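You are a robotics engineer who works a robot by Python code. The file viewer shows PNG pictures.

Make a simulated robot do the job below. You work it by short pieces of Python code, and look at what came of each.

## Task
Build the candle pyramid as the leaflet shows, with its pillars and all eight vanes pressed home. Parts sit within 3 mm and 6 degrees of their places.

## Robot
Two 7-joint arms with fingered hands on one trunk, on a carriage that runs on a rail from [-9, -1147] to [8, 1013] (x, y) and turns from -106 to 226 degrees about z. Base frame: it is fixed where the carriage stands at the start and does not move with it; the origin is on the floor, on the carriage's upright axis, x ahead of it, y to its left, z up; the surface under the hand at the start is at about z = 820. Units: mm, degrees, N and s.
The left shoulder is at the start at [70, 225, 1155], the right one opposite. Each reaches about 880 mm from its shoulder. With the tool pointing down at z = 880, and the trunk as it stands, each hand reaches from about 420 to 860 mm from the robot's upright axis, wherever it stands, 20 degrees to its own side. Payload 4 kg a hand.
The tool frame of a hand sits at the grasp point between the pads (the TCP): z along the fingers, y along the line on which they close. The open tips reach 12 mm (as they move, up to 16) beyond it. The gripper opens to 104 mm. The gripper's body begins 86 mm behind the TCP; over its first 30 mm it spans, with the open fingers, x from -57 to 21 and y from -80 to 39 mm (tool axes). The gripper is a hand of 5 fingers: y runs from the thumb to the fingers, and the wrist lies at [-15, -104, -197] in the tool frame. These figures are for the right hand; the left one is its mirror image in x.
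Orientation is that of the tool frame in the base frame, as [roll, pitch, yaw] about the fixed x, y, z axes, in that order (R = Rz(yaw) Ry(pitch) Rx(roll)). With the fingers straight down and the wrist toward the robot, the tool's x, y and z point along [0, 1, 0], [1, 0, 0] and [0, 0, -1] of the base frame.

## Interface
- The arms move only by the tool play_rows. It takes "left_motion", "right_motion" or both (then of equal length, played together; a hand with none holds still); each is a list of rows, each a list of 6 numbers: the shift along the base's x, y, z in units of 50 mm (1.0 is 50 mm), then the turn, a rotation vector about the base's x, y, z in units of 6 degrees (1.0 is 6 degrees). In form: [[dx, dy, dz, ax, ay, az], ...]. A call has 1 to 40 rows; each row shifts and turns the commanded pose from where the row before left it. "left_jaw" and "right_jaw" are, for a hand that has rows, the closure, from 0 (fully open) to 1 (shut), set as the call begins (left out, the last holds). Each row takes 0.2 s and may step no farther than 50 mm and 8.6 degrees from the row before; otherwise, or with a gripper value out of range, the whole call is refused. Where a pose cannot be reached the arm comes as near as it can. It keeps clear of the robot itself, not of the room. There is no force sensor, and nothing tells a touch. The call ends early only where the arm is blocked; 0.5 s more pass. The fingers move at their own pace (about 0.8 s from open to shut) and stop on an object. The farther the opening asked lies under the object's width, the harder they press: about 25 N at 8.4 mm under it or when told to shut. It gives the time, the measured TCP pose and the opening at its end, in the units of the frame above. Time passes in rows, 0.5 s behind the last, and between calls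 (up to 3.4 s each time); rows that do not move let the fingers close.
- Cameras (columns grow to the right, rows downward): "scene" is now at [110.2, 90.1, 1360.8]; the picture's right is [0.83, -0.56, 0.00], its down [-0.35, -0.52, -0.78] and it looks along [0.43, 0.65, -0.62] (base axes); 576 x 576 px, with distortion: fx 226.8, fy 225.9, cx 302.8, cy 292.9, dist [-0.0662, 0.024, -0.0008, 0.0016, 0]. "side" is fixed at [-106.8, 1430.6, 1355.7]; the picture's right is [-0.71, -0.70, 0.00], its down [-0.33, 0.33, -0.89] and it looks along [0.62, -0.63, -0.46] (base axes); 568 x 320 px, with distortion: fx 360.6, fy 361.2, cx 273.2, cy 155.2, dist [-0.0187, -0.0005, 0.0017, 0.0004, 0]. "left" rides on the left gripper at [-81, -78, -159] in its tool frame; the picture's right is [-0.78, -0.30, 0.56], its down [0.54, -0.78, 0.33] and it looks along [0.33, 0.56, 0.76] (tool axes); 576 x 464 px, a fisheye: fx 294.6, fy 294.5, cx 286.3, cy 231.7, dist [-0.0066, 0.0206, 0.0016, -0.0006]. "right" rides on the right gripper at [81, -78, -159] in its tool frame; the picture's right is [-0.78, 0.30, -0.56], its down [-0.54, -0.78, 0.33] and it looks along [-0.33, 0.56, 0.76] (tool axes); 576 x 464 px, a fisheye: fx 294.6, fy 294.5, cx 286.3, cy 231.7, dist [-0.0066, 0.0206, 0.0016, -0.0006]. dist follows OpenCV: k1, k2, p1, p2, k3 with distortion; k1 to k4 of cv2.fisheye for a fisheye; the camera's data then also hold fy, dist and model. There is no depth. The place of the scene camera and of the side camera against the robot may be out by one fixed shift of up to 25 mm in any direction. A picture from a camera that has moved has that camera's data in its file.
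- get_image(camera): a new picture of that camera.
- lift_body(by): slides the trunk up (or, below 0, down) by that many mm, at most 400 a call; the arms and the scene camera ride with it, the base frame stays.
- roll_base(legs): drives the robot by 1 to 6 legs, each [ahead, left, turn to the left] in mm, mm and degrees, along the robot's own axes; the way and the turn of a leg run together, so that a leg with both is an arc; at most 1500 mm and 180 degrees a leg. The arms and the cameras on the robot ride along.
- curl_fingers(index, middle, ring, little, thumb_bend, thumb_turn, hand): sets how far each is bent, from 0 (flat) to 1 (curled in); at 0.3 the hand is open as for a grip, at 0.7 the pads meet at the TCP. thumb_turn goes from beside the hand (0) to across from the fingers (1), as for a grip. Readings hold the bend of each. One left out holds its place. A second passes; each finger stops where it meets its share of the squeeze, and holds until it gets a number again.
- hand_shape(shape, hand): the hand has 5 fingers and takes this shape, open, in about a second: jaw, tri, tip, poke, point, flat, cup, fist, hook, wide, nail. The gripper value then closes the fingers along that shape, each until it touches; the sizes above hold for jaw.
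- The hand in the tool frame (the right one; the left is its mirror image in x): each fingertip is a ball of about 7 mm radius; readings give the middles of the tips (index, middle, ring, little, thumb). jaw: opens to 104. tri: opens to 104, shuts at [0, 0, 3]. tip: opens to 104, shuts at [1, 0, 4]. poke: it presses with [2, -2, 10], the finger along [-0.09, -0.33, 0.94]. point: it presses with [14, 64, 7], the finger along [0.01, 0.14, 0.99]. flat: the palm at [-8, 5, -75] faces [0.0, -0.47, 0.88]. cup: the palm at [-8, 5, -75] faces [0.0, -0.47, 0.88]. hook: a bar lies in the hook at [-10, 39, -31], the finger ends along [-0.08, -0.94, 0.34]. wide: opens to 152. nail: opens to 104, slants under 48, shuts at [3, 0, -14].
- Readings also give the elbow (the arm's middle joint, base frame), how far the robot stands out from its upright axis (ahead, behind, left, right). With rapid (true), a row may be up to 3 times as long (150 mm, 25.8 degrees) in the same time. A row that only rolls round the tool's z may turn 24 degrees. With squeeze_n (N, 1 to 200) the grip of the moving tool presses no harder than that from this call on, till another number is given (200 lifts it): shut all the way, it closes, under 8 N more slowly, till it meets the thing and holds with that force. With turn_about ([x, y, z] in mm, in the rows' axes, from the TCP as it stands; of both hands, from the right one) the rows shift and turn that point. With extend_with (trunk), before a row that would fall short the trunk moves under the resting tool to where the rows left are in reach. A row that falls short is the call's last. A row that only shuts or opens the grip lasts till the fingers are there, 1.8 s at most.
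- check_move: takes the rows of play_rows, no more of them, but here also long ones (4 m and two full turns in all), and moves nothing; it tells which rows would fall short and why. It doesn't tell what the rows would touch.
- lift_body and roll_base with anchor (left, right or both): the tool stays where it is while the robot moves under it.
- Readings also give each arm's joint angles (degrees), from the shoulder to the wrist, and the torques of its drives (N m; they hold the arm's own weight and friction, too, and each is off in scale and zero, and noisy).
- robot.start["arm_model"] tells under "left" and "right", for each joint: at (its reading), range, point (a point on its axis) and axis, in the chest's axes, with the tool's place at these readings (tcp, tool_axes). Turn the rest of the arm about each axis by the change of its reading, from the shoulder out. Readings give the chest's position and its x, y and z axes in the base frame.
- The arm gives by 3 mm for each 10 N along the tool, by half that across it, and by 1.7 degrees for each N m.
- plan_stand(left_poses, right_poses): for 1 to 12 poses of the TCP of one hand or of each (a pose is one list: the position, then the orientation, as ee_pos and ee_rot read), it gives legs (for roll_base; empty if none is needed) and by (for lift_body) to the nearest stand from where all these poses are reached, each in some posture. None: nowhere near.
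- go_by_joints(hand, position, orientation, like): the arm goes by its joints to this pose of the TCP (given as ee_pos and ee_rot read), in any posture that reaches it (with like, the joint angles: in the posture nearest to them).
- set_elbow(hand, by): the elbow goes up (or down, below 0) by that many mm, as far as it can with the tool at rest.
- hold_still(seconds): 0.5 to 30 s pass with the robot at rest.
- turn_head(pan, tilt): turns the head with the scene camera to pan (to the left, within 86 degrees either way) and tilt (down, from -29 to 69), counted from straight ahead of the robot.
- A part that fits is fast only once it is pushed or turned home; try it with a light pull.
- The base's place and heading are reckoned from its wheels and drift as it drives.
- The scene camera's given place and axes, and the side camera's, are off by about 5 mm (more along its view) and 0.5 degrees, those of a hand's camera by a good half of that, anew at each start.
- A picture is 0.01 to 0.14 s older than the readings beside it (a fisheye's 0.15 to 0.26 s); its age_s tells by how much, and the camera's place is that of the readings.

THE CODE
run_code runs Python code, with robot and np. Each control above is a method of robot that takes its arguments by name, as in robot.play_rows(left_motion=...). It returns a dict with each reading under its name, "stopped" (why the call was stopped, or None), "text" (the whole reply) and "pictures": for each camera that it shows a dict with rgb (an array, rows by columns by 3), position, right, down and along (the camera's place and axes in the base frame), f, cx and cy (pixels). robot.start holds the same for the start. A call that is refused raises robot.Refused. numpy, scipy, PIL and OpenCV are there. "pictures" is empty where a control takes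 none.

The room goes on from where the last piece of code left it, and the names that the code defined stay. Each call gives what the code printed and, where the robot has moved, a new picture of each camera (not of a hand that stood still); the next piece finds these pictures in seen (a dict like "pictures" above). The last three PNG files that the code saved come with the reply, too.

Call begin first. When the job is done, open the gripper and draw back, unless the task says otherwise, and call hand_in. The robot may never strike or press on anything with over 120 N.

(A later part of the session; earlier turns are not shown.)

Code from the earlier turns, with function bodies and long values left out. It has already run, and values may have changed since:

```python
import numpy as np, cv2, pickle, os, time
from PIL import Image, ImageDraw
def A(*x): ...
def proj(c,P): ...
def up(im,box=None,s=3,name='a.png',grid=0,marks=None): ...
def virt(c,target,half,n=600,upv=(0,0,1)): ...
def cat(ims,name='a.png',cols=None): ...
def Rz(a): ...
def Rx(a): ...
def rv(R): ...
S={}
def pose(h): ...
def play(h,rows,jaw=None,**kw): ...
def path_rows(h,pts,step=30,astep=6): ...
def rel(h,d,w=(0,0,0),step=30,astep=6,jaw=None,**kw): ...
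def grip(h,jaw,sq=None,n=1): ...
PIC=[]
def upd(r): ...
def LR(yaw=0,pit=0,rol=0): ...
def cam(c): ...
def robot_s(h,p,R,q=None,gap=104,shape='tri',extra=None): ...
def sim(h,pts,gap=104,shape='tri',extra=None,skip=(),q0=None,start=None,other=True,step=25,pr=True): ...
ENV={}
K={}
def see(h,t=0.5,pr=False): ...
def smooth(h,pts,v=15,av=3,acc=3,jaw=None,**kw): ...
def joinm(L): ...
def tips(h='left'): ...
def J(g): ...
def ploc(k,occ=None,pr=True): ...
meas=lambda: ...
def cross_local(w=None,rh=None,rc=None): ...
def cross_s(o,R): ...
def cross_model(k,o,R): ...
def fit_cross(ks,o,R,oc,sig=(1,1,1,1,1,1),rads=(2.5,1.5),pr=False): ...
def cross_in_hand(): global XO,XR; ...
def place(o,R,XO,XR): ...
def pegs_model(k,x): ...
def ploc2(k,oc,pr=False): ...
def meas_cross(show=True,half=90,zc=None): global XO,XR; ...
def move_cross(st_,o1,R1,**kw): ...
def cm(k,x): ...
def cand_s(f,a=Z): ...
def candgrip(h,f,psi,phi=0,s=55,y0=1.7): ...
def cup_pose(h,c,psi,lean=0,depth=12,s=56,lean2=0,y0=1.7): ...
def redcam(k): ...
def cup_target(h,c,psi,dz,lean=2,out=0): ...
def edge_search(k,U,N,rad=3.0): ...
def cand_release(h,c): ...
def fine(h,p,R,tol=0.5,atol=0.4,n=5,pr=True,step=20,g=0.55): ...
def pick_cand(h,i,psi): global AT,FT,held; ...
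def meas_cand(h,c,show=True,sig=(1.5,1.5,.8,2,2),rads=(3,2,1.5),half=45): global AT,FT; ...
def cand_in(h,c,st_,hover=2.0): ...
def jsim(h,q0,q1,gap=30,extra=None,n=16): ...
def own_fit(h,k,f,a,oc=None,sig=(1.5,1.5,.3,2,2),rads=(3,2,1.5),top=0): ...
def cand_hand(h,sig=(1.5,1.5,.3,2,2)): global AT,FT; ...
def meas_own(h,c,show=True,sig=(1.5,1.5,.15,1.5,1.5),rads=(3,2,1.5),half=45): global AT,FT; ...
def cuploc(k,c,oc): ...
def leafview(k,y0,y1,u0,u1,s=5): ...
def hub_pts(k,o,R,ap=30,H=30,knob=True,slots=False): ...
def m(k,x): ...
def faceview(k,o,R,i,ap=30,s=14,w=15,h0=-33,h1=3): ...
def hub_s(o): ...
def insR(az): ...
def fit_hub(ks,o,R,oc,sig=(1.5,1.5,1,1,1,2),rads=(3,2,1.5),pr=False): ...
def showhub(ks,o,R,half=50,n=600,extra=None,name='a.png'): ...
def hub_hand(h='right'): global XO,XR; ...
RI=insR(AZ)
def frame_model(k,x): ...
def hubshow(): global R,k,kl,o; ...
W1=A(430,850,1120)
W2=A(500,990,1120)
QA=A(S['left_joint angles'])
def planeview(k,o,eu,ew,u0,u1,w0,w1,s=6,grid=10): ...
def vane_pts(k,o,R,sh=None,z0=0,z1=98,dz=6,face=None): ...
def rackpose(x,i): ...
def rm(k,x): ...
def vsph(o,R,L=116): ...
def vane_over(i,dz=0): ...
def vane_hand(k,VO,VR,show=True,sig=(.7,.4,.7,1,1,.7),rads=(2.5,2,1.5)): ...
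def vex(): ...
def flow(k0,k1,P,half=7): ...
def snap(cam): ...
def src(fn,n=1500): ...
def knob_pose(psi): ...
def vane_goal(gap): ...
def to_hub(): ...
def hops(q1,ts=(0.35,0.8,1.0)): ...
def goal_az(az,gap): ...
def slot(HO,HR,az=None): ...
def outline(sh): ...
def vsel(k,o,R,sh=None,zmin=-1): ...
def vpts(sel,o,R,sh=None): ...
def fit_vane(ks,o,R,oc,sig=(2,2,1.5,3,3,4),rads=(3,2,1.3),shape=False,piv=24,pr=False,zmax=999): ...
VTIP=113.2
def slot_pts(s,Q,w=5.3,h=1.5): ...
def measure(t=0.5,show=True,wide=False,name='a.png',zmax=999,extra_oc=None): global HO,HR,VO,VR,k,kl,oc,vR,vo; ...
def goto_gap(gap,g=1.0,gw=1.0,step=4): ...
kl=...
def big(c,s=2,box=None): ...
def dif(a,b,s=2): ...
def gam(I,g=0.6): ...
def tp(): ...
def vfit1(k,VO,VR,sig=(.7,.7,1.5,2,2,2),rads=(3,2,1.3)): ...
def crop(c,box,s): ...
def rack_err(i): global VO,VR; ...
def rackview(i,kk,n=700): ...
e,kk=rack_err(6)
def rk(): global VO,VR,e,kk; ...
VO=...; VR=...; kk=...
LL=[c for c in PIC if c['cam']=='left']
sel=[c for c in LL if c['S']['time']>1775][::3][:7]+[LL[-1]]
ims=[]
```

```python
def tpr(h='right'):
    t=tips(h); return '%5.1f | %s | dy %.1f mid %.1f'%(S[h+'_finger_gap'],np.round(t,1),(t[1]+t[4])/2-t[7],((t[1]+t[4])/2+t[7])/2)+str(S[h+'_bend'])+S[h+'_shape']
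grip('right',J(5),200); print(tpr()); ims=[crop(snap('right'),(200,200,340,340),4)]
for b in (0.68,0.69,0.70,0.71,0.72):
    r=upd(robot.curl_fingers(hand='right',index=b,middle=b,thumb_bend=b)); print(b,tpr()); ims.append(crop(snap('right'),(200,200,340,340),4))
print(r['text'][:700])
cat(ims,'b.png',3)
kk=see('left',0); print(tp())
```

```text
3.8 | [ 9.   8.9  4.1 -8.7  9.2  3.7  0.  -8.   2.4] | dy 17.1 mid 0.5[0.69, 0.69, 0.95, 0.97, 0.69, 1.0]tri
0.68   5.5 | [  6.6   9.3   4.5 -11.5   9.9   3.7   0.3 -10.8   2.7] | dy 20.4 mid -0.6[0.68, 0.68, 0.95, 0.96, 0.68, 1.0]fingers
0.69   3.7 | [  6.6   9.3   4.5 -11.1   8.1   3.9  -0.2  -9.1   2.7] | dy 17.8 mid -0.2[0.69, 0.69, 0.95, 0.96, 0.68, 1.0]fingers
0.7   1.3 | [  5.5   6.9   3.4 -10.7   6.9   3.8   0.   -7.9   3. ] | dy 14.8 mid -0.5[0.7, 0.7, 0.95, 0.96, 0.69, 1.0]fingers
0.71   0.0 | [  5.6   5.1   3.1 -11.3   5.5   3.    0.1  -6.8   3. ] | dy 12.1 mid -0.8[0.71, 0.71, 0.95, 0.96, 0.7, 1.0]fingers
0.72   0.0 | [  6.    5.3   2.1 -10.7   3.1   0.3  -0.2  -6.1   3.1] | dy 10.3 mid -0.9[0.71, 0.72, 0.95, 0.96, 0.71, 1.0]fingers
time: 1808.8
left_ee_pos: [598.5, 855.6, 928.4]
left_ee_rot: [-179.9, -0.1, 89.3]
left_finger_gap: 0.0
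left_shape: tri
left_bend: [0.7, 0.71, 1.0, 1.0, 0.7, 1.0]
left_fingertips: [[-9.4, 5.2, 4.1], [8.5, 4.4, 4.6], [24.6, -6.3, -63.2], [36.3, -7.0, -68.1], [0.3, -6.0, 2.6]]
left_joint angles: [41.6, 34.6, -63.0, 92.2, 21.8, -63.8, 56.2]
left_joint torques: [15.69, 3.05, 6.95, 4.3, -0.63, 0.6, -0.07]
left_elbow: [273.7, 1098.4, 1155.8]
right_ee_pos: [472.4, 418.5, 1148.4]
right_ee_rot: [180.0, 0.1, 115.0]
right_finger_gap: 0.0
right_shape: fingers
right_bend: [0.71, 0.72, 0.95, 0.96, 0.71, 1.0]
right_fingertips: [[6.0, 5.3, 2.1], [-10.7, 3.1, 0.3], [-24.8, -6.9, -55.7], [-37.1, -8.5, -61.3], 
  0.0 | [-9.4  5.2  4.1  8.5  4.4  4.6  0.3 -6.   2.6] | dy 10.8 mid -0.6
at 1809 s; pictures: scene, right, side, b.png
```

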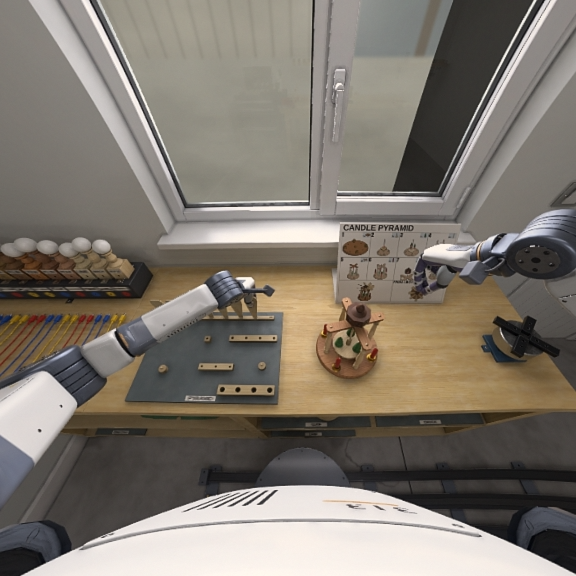

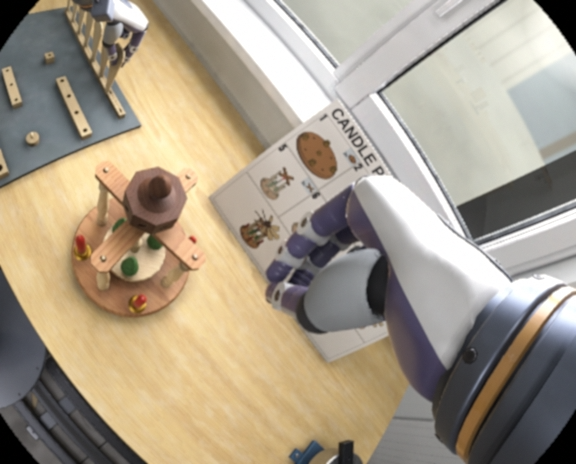

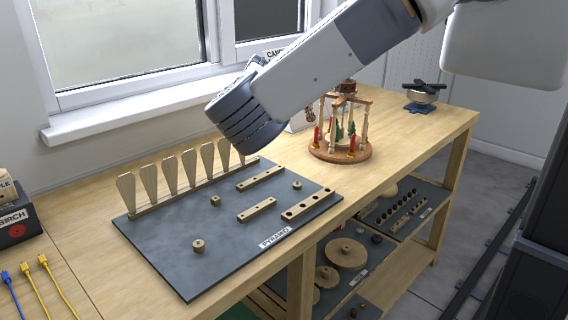

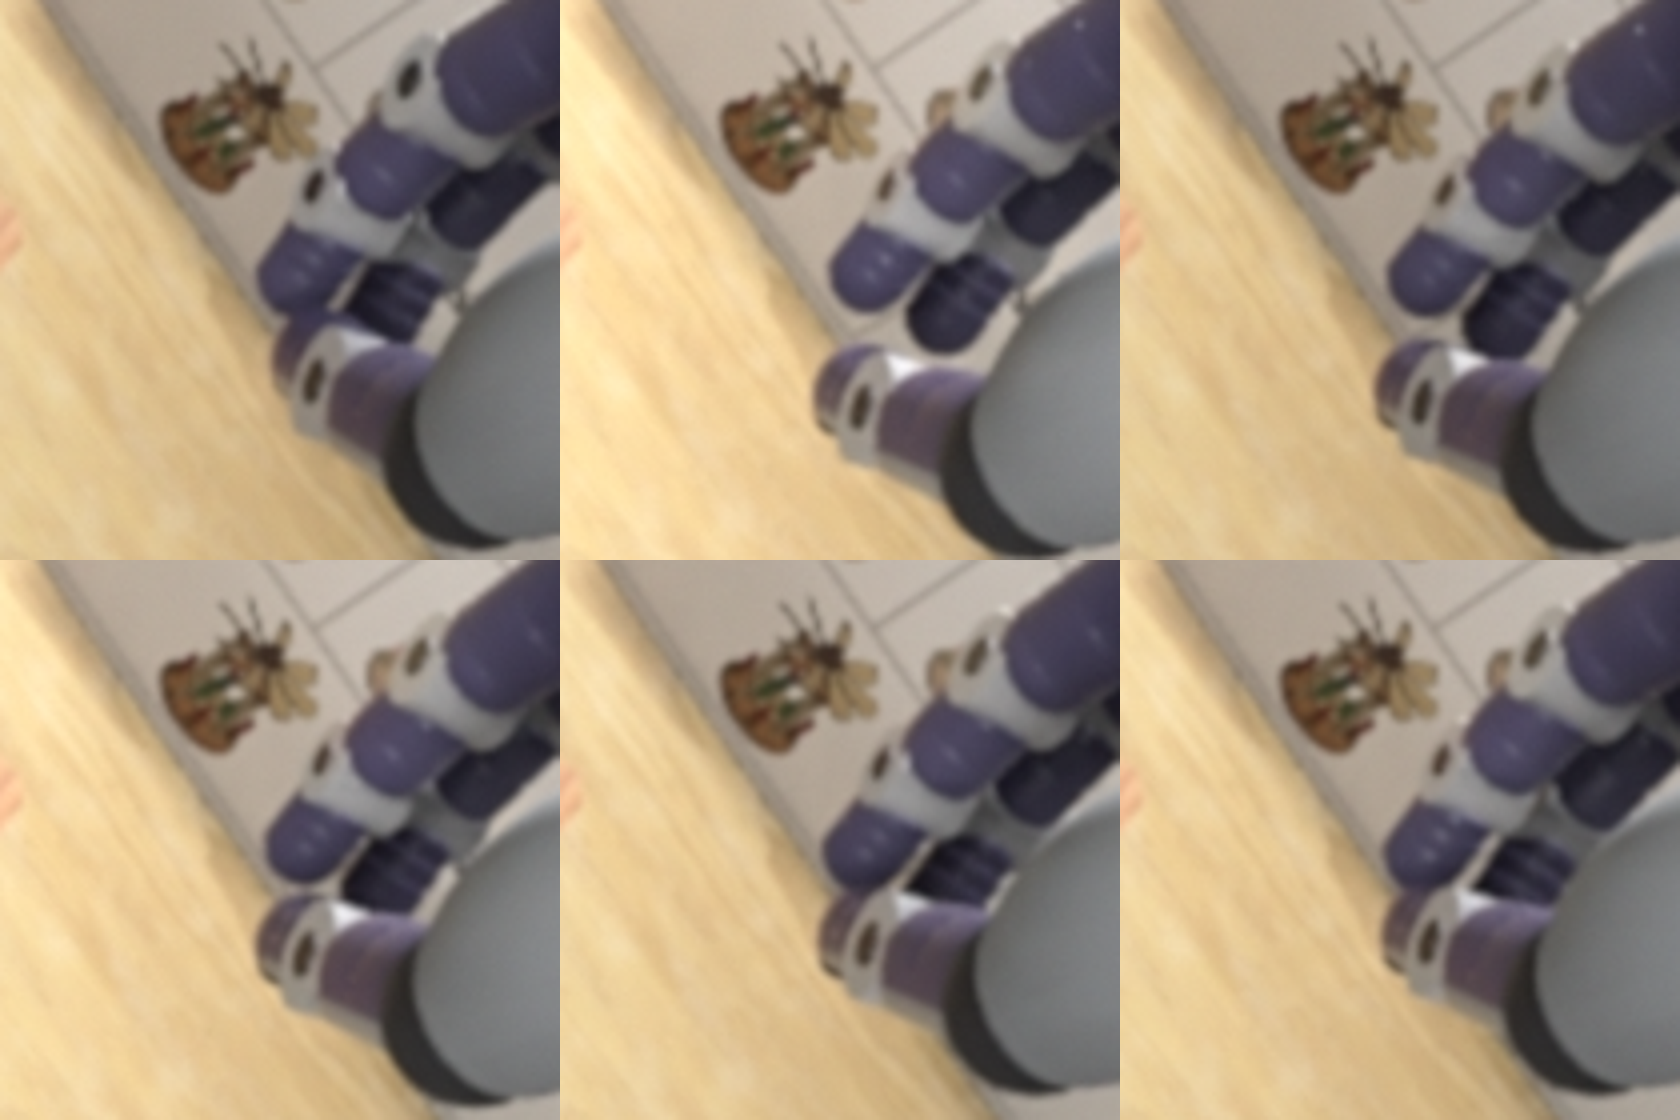

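```python
def curl(h,b,bt=None,**kw): return upd(robot.curl_fingers(hand=h,index=float(b),middle=float(b),thumb_bend=float(b if bt is None else bt),**kw))
ims=[crop(snap('left'),(240,205,370,335),3)]
curl('left',0.706); print(tpr('left')); ims.append(crop(snap('left'),(240,205,370,335),3))
play('left',[[0]*6],None,squeeze_n=200); print(tpr('left')); ims.append(crop(snap('left'),(240,205,370,335),3))
for i in range(5):
    if i%2: rel('left',(0,0,6),step=3); rel('left',(0,0,-6),step=3)
    kk=see('left',2); print(tpr('left')); ims.append(crop(kk,(240,205,370,335),3))
for I in ims:
    D=ImageDraw.Draw(I)
    for x in range(0,390,30):
        for y in range(0,390,30): D.point((x,y),fill=(0,255,0))
cat(ims,'b.png',4)
```

```text
2.4 | [-8.2  6.8  4.6  9.7  7.4  3.9  1.1 -7.8  3. ] | dy 14.9 mid -0.4[0.7, 0.69, 1.0, 1.0, 0.7, 1.0]fingers
  1.7 | [-7.2  7.2  4.  10.8  7.3  3.7  1.1 -7.8  3. ] | dy 15.1 mid -0.3[0.7, 0.7, 1.0, 1.0, 0.7, 1.0]fingers
  1.4 | [-6.5  7.1  3.5 11.1  7.7  4.   1.1 -7.8  3. ] | dy 15.2 mid -0.2[0.7, 0.7, 1.0, 1.0, 0.7, 1.0]fingers
  1.4 | [-6.5  7.1  3.5 11.1  7.7  4.   1.1 -7.8  3. ] | dy 15.2 mid -0.2[0.7, 0.7, 1.0, 1.0, 0.7, 1.0]fingers
  1.4 | [-6.5  7.1  3.5 11.1  7.7  4.   1.1 -7.8  3. ] | dy 15.2 mid -0.2[0.7, 0.7, 1.0, 1.0, 0.7, 1.0]fingers
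  1.4 | [-6.5  7.1  3.5 11.1  7.7  4.   1.1 -7.8  3. ] | dy 15.2 mid -0.2[0.7, 0.7, 1.0, 1.0, 0.7, 1.0]fingers
  1.4 | [-6.5  7.1  3.5 11.1  7.7  4.   1.1 -7.8  3. ] | dy 15.2 mid -0.2[0.7, 0.7, 1.0, 1.0, 0.7, 1.0]fingers
at 1823 s; pictures: scene, side, b.png
```

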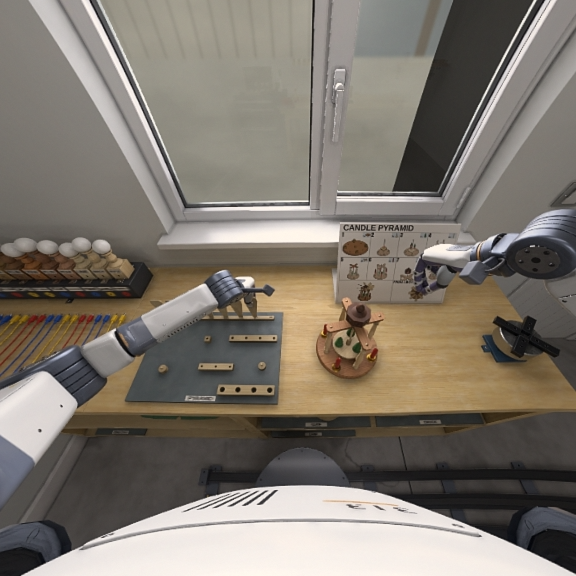

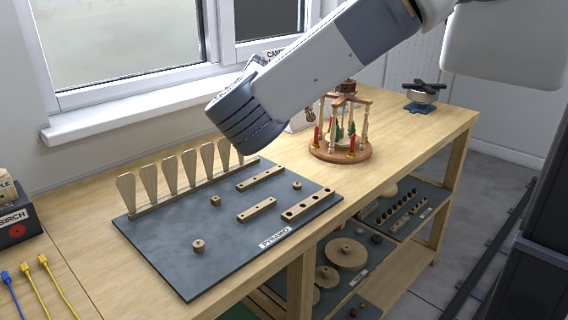

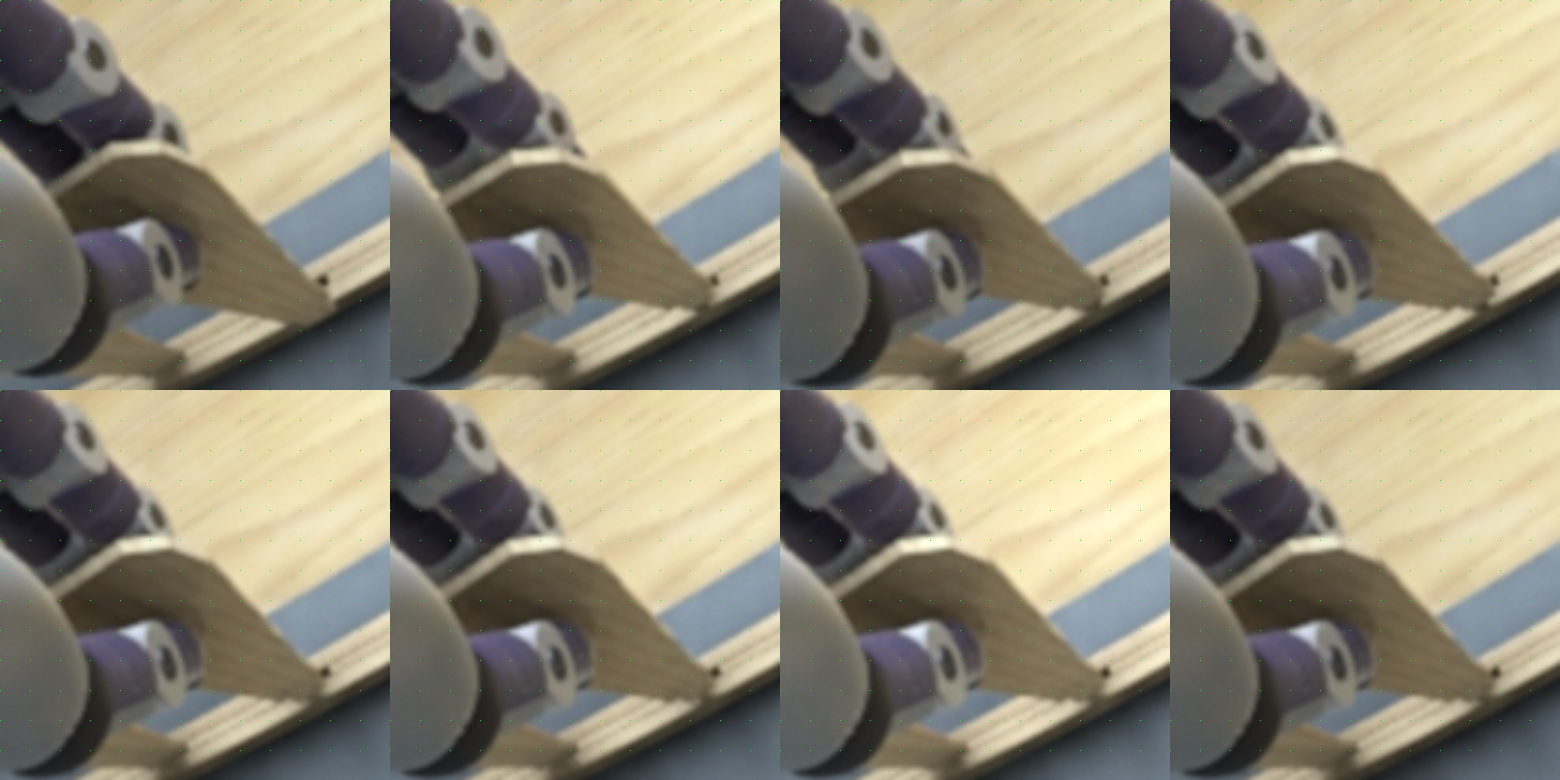

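```python
def run(h,path,gap=None,extra=None,skip=(),minc=15,v=30,av=6,acc=8,pr=True,other=True,**kw):
    shp=S[h+'_shape'] if S[h+'_shape'] in('tri','tip','nail') else ('tri' if S[h+'_shape']=='fingers' else 'jaw')
    q,w=sim(h,path,gap=S[h+'_finger_gap'] if gap is None else gap,shape=shp,extra=extra,skip=skip,pr=pr,other=other)
    r=robot.check_move(**{h+'_motion':path_rows(h,path,200,30)})
    if 'every row is in reach' not in r['text']: raise RuntimeError(r['text'])
    if w<minc: raise RuntimeError('clearance %.1f'%w)
    r=smooth(h,path,v=v,av=av,acc=acc,**kw)
    if r is not None and (r.get('stopped') or any('out of reach' in k for k in r)): raise RuntimeError('move fell short')
    return r
src('handsph'); src('sim',2500)
curl('left',0.712); print(tpr('left'))
ENV.pop('vane6',None)
rel('left',(0,0,30),step=5)
def vchk(wide=False,t=0.7):
    global VO,VR,kk
    kk=see('left',t)
    if wide: VO,VR=vfit1(kk,VO,VR,sig=(1,.7,2,4,3,3),rads=(7,5,3))
    VO,VR=vfit1(kk,VO,VR); print('   ',tp(),np.round(VO,1),np.round(rv(VR),1),np.round(VO+VR[:,2]*VTIP,1))
    v=virt(kk,kk['p']+kk['R']@A(0,-3,30),65,600); o=kk['p']+kk['R']@VO; R=kk['R']@VR
    return up(v,None,1,None,marks=proj(v,vpts(vsel(kk,o,R),o,R)[0]))
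VO,VR=A(0.5,1.5,-30),Rx(4)
I1=vchk(True); I2=vchk(t=3)
cat([I1,I2],'b.png')
```

```text
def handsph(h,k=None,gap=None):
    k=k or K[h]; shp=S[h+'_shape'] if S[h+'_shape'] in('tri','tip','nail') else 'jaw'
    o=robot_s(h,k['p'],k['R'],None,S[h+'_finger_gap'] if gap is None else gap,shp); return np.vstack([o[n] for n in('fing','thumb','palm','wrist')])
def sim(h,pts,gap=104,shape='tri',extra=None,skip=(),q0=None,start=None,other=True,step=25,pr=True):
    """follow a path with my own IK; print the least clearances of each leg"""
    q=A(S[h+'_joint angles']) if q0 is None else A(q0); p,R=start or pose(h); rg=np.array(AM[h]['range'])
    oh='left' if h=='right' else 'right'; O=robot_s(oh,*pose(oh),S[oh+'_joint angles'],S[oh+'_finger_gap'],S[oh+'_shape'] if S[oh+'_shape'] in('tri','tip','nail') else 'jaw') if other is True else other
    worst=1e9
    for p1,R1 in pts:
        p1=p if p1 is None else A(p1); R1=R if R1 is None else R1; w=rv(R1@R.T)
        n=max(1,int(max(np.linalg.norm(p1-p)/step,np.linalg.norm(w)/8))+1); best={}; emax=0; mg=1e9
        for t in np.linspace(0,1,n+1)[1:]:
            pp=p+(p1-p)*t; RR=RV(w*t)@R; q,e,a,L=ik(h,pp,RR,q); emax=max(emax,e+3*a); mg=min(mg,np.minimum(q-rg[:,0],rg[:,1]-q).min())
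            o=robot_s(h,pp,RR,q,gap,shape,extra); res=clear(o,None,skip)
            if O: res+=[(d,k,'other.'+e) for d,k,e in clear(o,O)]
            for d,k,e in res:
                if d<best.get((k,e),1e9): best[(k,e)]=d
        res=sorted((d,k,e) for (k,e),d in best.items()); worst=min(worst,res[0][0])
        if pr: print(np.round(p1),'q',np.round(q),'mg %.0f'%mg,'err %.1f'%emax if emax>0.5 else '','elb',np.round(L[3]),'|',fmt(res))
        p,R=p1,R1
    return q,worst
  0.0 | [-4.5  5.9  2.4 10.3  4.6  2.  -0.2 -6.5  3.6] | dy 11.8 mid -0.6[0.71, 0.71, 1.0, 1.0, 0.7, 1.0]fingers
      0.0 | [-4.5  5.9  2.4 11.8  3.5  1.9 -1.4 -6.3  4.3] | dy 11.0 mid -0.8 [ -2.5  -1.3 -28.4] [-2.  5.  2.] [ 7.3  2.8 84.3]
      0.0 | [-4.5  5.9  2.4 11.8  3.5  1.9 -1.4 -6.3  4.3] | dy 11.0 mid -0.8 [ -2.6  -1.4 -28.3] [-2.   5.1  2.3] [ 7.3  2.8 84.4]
at 1830 s; pictures: scene, left, side, b.png
```

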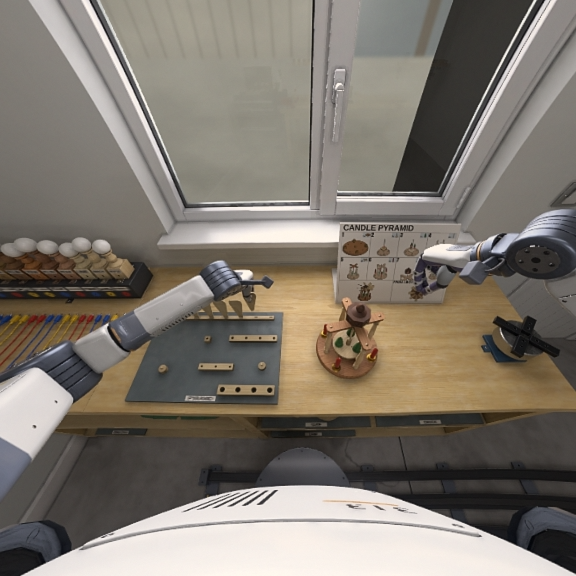

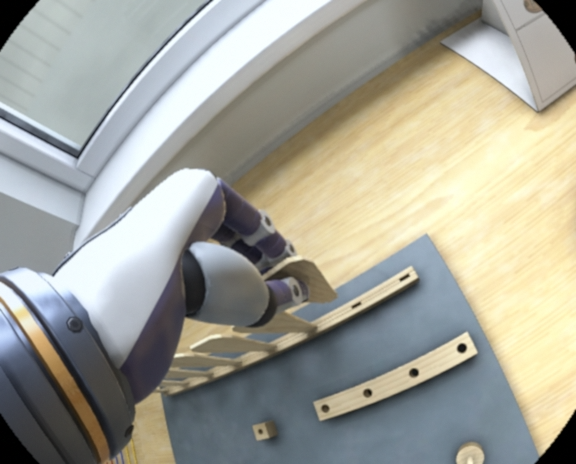

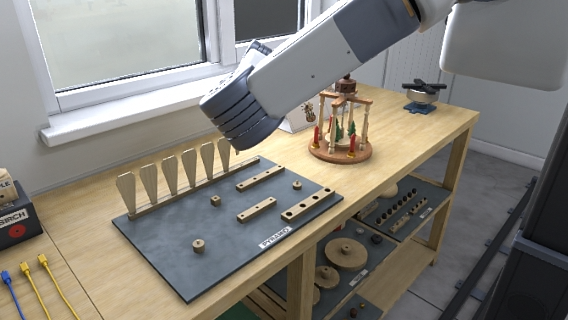

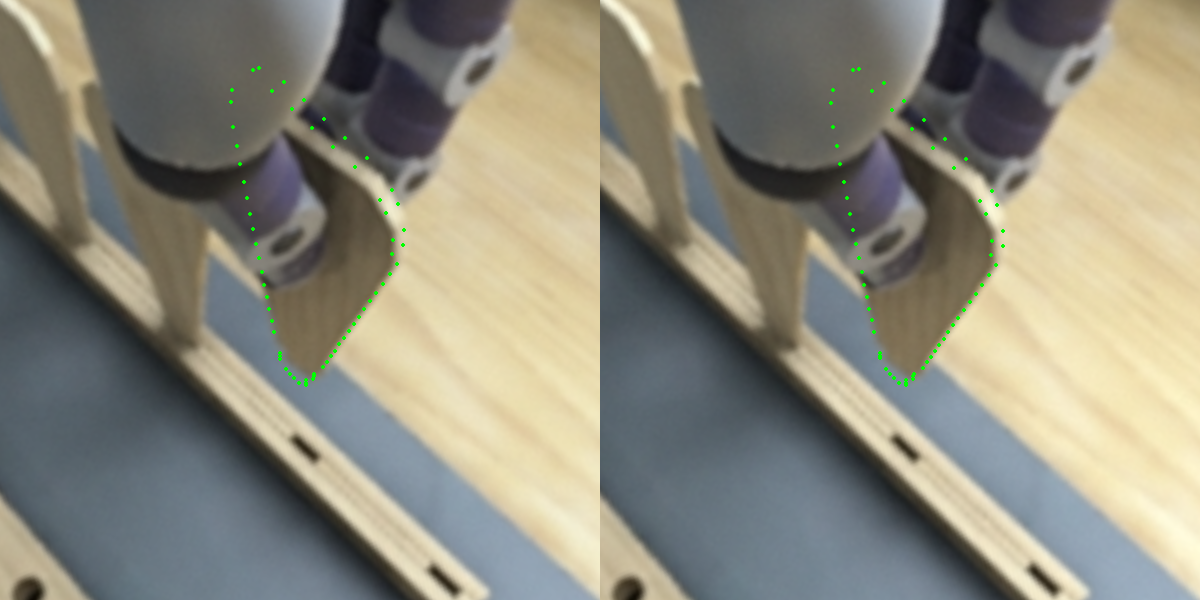

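```python
def shp_(h): s=S[h+'_shape']; return s if s in('tri','tip','nail') else ('tri' if s=='fingers' else 'jaw')
def handsph(h,k=None,gap=None):
    k=k or K[h]; o=robot_s(h,k['p'],k['R'],None,S[h+'_finger_gap'] if gap is None else gap,shp_(h)); return np.vstack([o[n] for n in('fing','thumb','palm','wrist')])
upd(robot.hand_shape(shape='tri',hand='right')); grip('right',J(36),200)
KN=A(479.8,540.9,1064)
p,R=knob_pose(20)
run('right',[(p+A(0,-40,70),R),(p+A(0,0,45),R)],minc=10,gap=36,pr=False)
k=fine('right',p+A(0,0,30),R,tol=0.7,n=2); rel('right',(0,0,-29),step=5); k=fine('right',p,R,tol=0.5,n=3)
HO,HR=fit_hub([k],A(479.8,540.9,1045.8),Rz(33.5),handsph('right',k),sig=(1,1,.2,.6,.6,5),rads=(4,3,2,1.5),pr=True); print(HO,rv(HR))
for g in (24,16): grip('right',J(g),200); print(g,tpr())
k=see('right',1.0)
HO,HR=fit_hub([k],HO,HR,handsph('right',k),sig=(1,1,.5,1,1,3),pr=True); print(HO,rv(HR))
v=virt(k,HO,50,600)
cat([up(v,None,1,None,marks=proj(v,hub_pts(k,HO,HR,29.8,28)[0])),vchk()],'a.png')
```

```text
fine right 2 at [ 478.47  540.31 1093.51] err [0.58 0.32 0.49] [-0.02 -0.04  0.07]
fine right 1 at [ 478.95  540.25 1063.93] err [0.1  0.37 0.07] [-0.02 -0.01  0.05]
fit [ 0.94 -0.49  0.06  0.16  0.18 -0.63] sd [0.18 0.15 0.19 0.42 0.41 0.58] n 39 med 0.15
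[ 480.74  540.41 1045.86] [ 0.21  0.12 32.86]
24  23.4 | [  7.9  18.7   4.   -8.8  18.6   4.6   0.1 -19.5   3.6] | dy 38.1 mid -0.4[0.61, 0.61, 0.95, 0.96, 0.61, 1.0]tri
16  18.0 | [  9.4  15.6   3.6  -8.9  13.8   3.2   0.  -13.5   1.6] | dy 28.2 mid 0.6[0.64, 0.65, 0.99, 1.0, 0.63, 1.0]tri
fit [ 0.15 -0.12  0.21 -0.64 -0.02  1.51] sd [0.23 0.17 0.44 0.5  0.48 0.59] n 41 med 0.21
[ 480.89  540.29 1046.07] [-0.41  0.29 34.37]
      0.0 | [-4.9  5.9  2.8 11.8  3.5  1.9 -1.4 -6.3  4.3] | dy 11.0 mid -0.8 [ -2.7  -1.4 -28.3] [-2.   5.1  2.3] [ 7.4  2.8 84.3]
at 1844 s; pictures: scene, right, side, a.png
```

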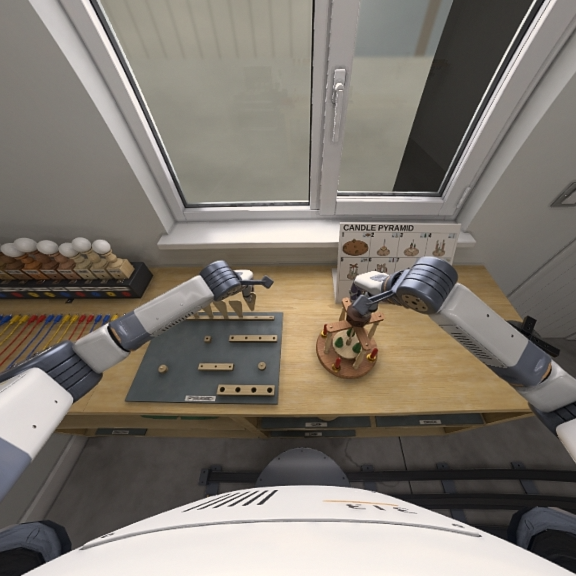

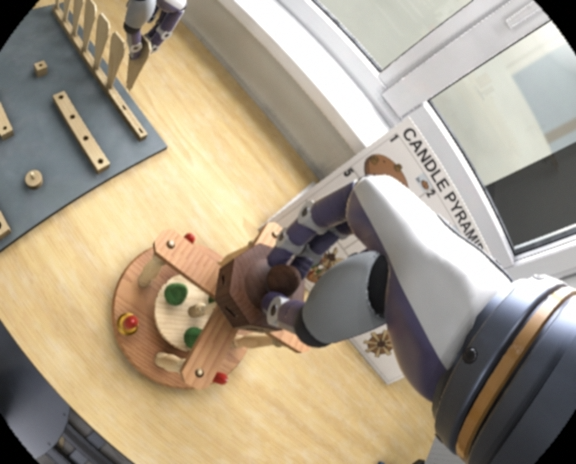

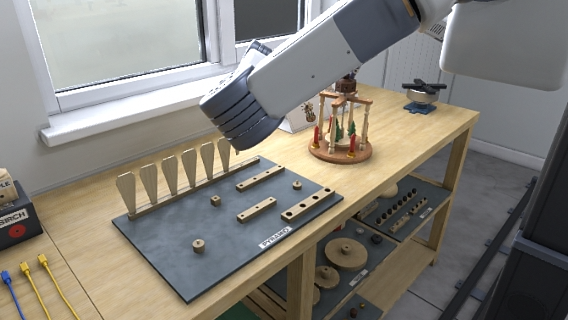

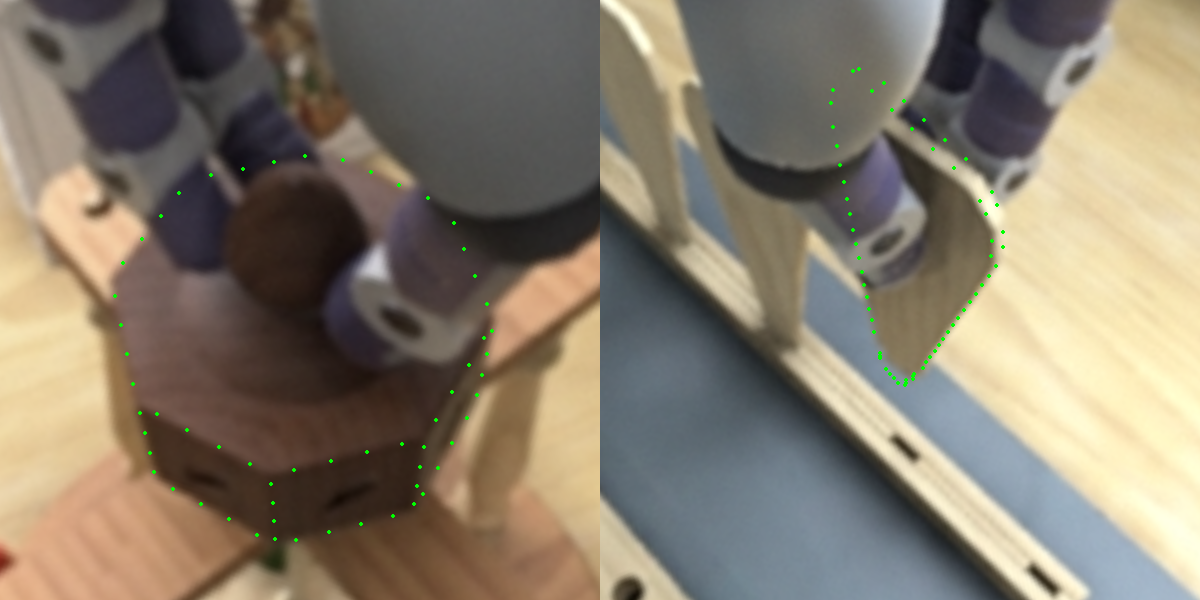

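```python
ims=[]
p,R=pose('left')
run('left',[(p+A(0,0,70),R)],gap=2,extra=vex(),minc=5,v=12,acc=3,pr=False); ims.append(vchk())
run('left',[(W2,LR(0))],gap=2,extra=vex(),minc=10,v=15,acc=3,pr=False); ims.append(vchk())
hops(QA,(0.25,0.45,0.75,1.0)); ims.append(vchk(True))
cat(ims,'a.png')
```

```text
0.0 | [-4.9  5.9  2.8 11.8  3.5  1.9 -1.4 -6.3  4.3] | dy 11.0 mid -0.8 [ -2.7  -1.5 -28.4] [-2.1  5.1  1.8] [ 7.3  2.8 84.3]
      0.0 | [-4.9  5.9  2.8 11.8  3.5  1.9 -1.4 -6.3  4.3] | dy 11.0 mid -0.8 [ -2.1  -1.5 -28.7] [-1.6  4.6  2.5] [ 6.9  2.  84.1]
0.25 [36.4, 67.0, -50.6, 121.3, 48.9, -41.2, 48.0] 0.0
0.45 [33.8, 66.4, -57.9, 117.4, 48.5, -13.3, 46.4] 0.0
0.75 [25.6, 64.2, -64.1, 111.1, 48.7, 27.1, 41.2] 0.0
refused at 1.0 it found no way there; nothing moved
      0.0 | [-4.9  5.9  2.8 11.8  3.5  1.9 -1.4 -6.3  4.3] | dy 11.0 mid -0.8 [ -2.9  -2.6 -26.9] [-4.1  5.9 -4.1] [ 9.   5.  85.4]
at 1857 s; pictures: scene, left, side, a.png
```

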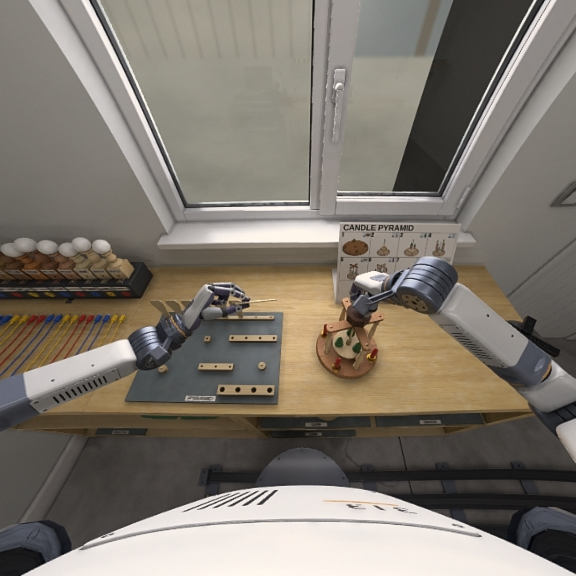

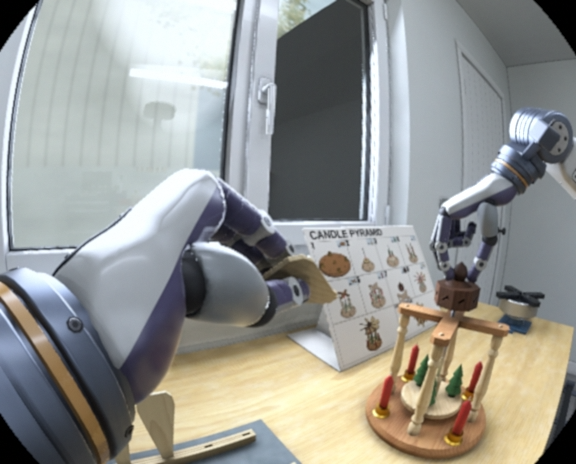

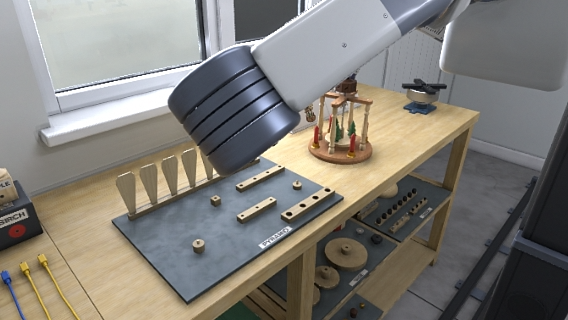

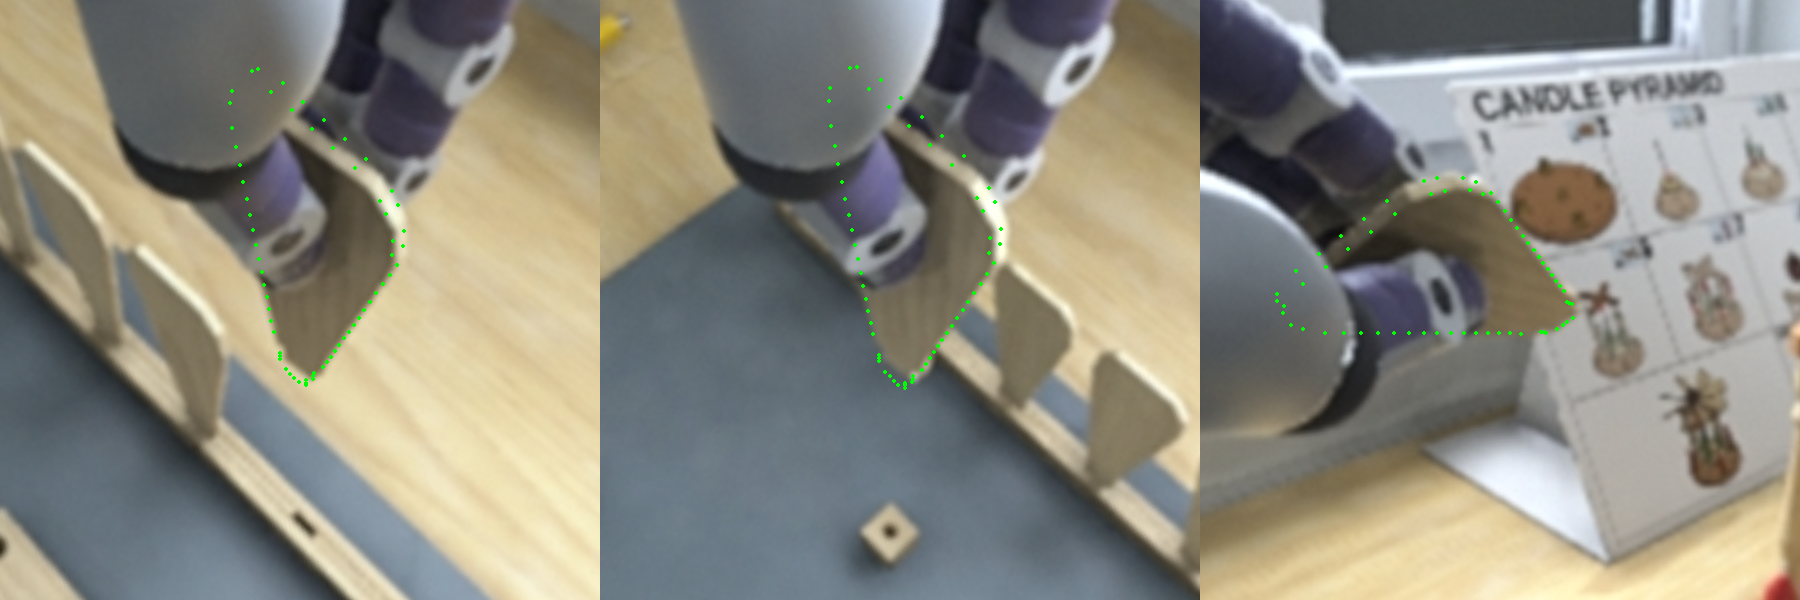

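```python
pg,Rg=vane_goal(80)
run('left',[(W1,RI),(pg+A(0,0,45),Rg)],gap=2,extra=vex(),minc=12,v=15,av=3,acc=3)
run('left',[vane_goal(65),vane_goal(20)],gap=2,extra=vex(),minc=10,v=12,av=3,acc=3)
measure(wide=True); measure(0)
```

```text
[ 430.  850. 1120.] q [ 15.  61. -63. 106.  46.  59.  39.] mg 34  elb [ 128. 1214. 1195.] | wrist-tray 145; wrist-holder 148; held-cross 151
[ 371.  702. 1077.] q [  5.  39. -66. 107.  45.  53.  10.] mg 35  elb [ 106. 1125. 1092.] | held-hub 80; held-cross 81; held-P3 85
[ 379.  690. 1032.] q [  6.  34. -68.  96.  41.  58.  14.] mg 43  elb [ 114. 1099. 1075.] | held-cross 37; held-P3 42; held-hub 56
[ 404.  653. 1032.] q [ 10.  28. -68.  91.  42.  55.  14.] mg 50  elb [ 133. 1065. 1061.] | held-hub 12; held-cross 27; held-P3 29
tip-slot [  1.26   1.89 -19.87] ang [ 2.6 -1.3 -2.4] | hand [ -3.4  -3.6 -27.4] [-4.3  5.4 -6.4] | hub [ 479.5  540.7 1046.9] [-1.8 -0.2 36.7]
tip-slot [  1.34   2.18 -19.7 ] ang [ 3.  -1.3 -2.1] | hand [ -3.4  -3.4 -27.1] [-4.2  5.4 -6.2] | hub [ 479.5  540.8 1047. ] [-2.1 -0.2 37. ]
at 1865 s; pictures: scene, left, side, a.png
```

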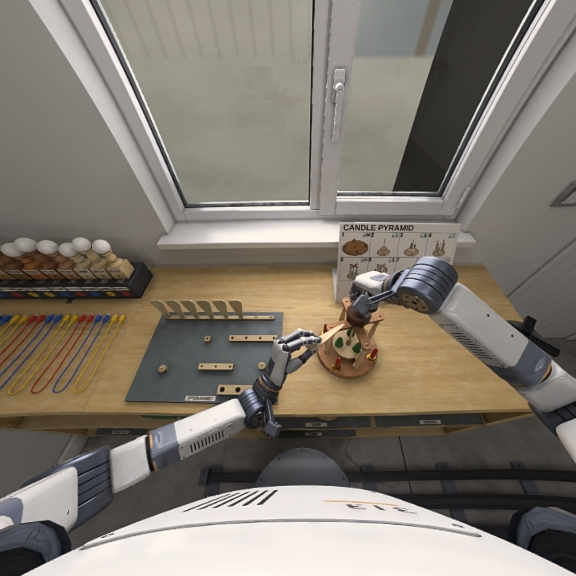

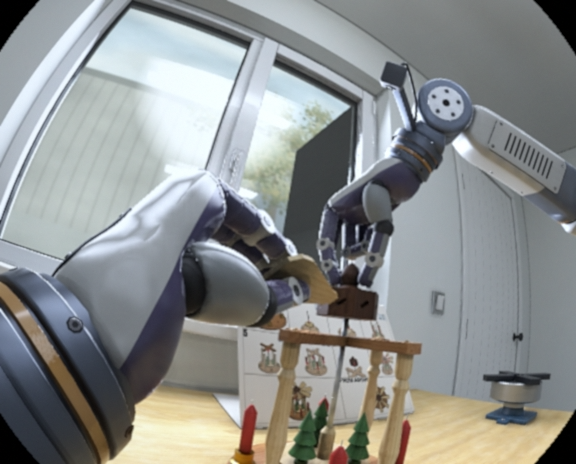

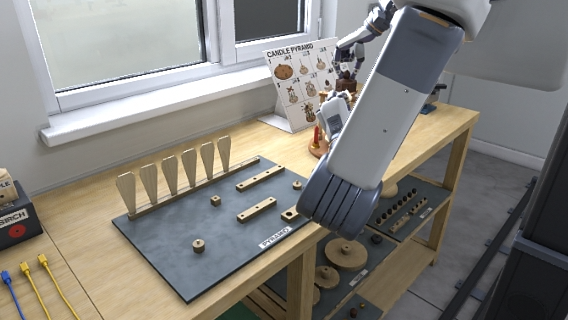

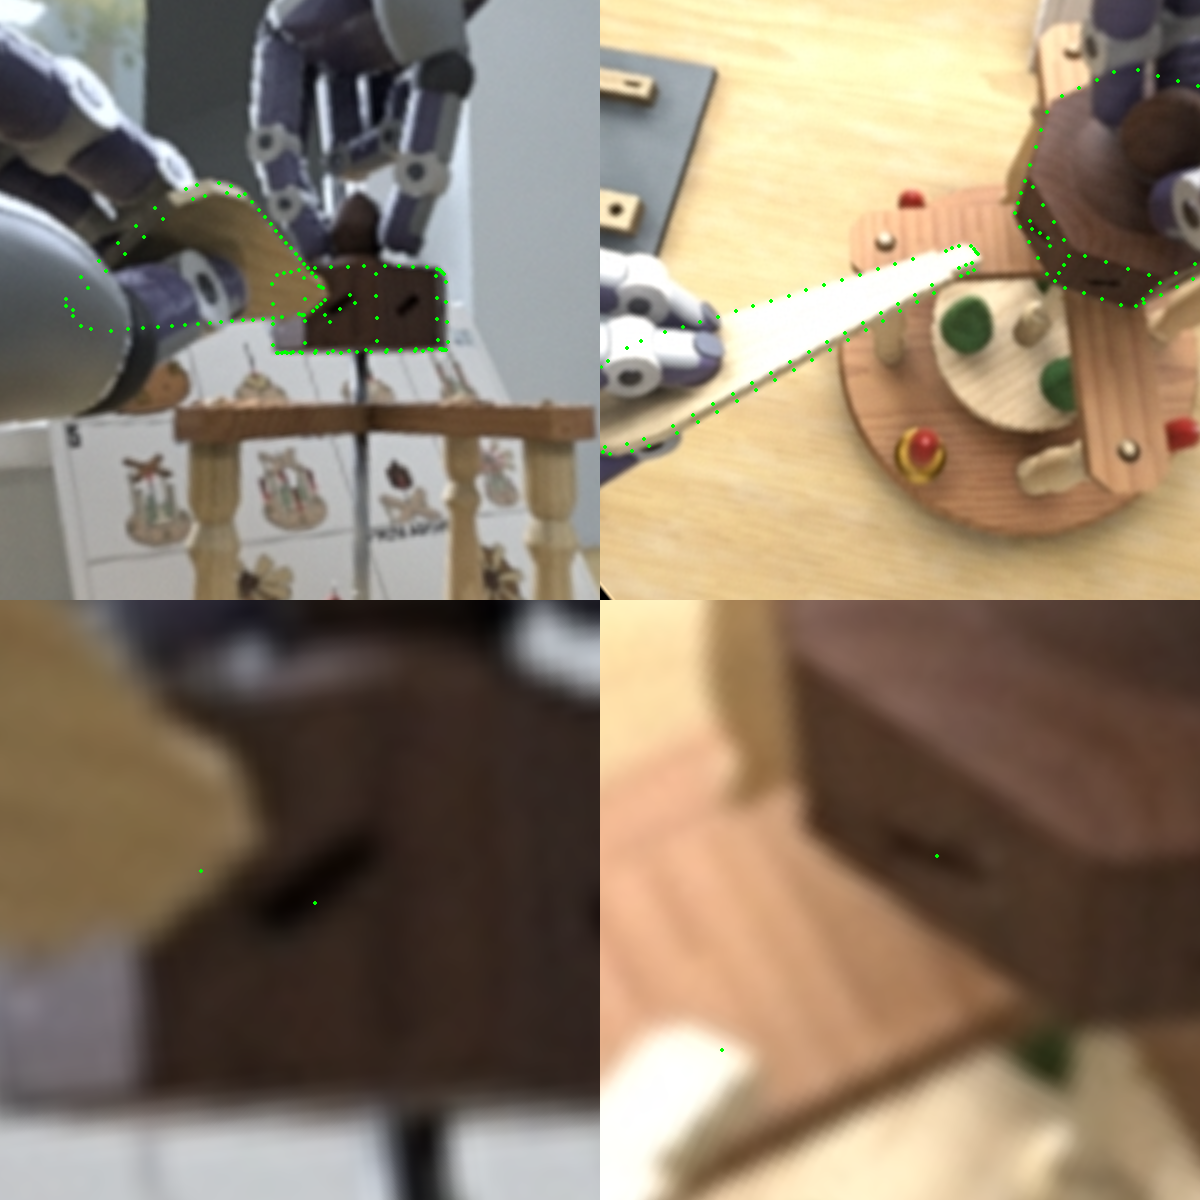

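```python
def closeup(name='a.png',half=22,n=600,hubm=True):
    s,Q=slot(HO,HR); I=[]
    for kk in (kl,k):
        v=virt(kk,s-Q[:,2]*3,half,n); I.append(gam(up(v,None,1,None),0.75))
    for kk in (kl,k):
        v=virt(kk,s-Q[:,2]*3,half*2,n); I.append(up(v,None,1,None,marks=proj(v,np.vstack([vpts(vsel(kk,vo,vR),vo,vR)[0],hub_pts(kk,HO,HR,29.8,28)[0],slot_pts(s,Q)]))))
    cat(I,name,2)
goto_gap(12); measure(show=False); goto_gap(6,0.8,0.5); measure(show=False); closeup()
```

```text
tip-slot [  2.04  -0.51 -11.51] ang [-0.9 -0.6 -0.5] | hand [ -3.3  -3.4 -27.2] [-4.1  5.5 -6.2] | hub [ 479.7  540.4 1047. ] [-0.6 -0.1 37.1]
tip-slot [-0.36  0.31 -5.82] ang [-0.7 -0.6 -0.7] | hand [ -3.7  -3.9 -27.8] [-4.3  5.5 -6.4] | hub [ 479.5  540.3 1047.1] [-0.5 -0.3 37.2]
at 1868 s; pictures: scene, left, side, a.png
```

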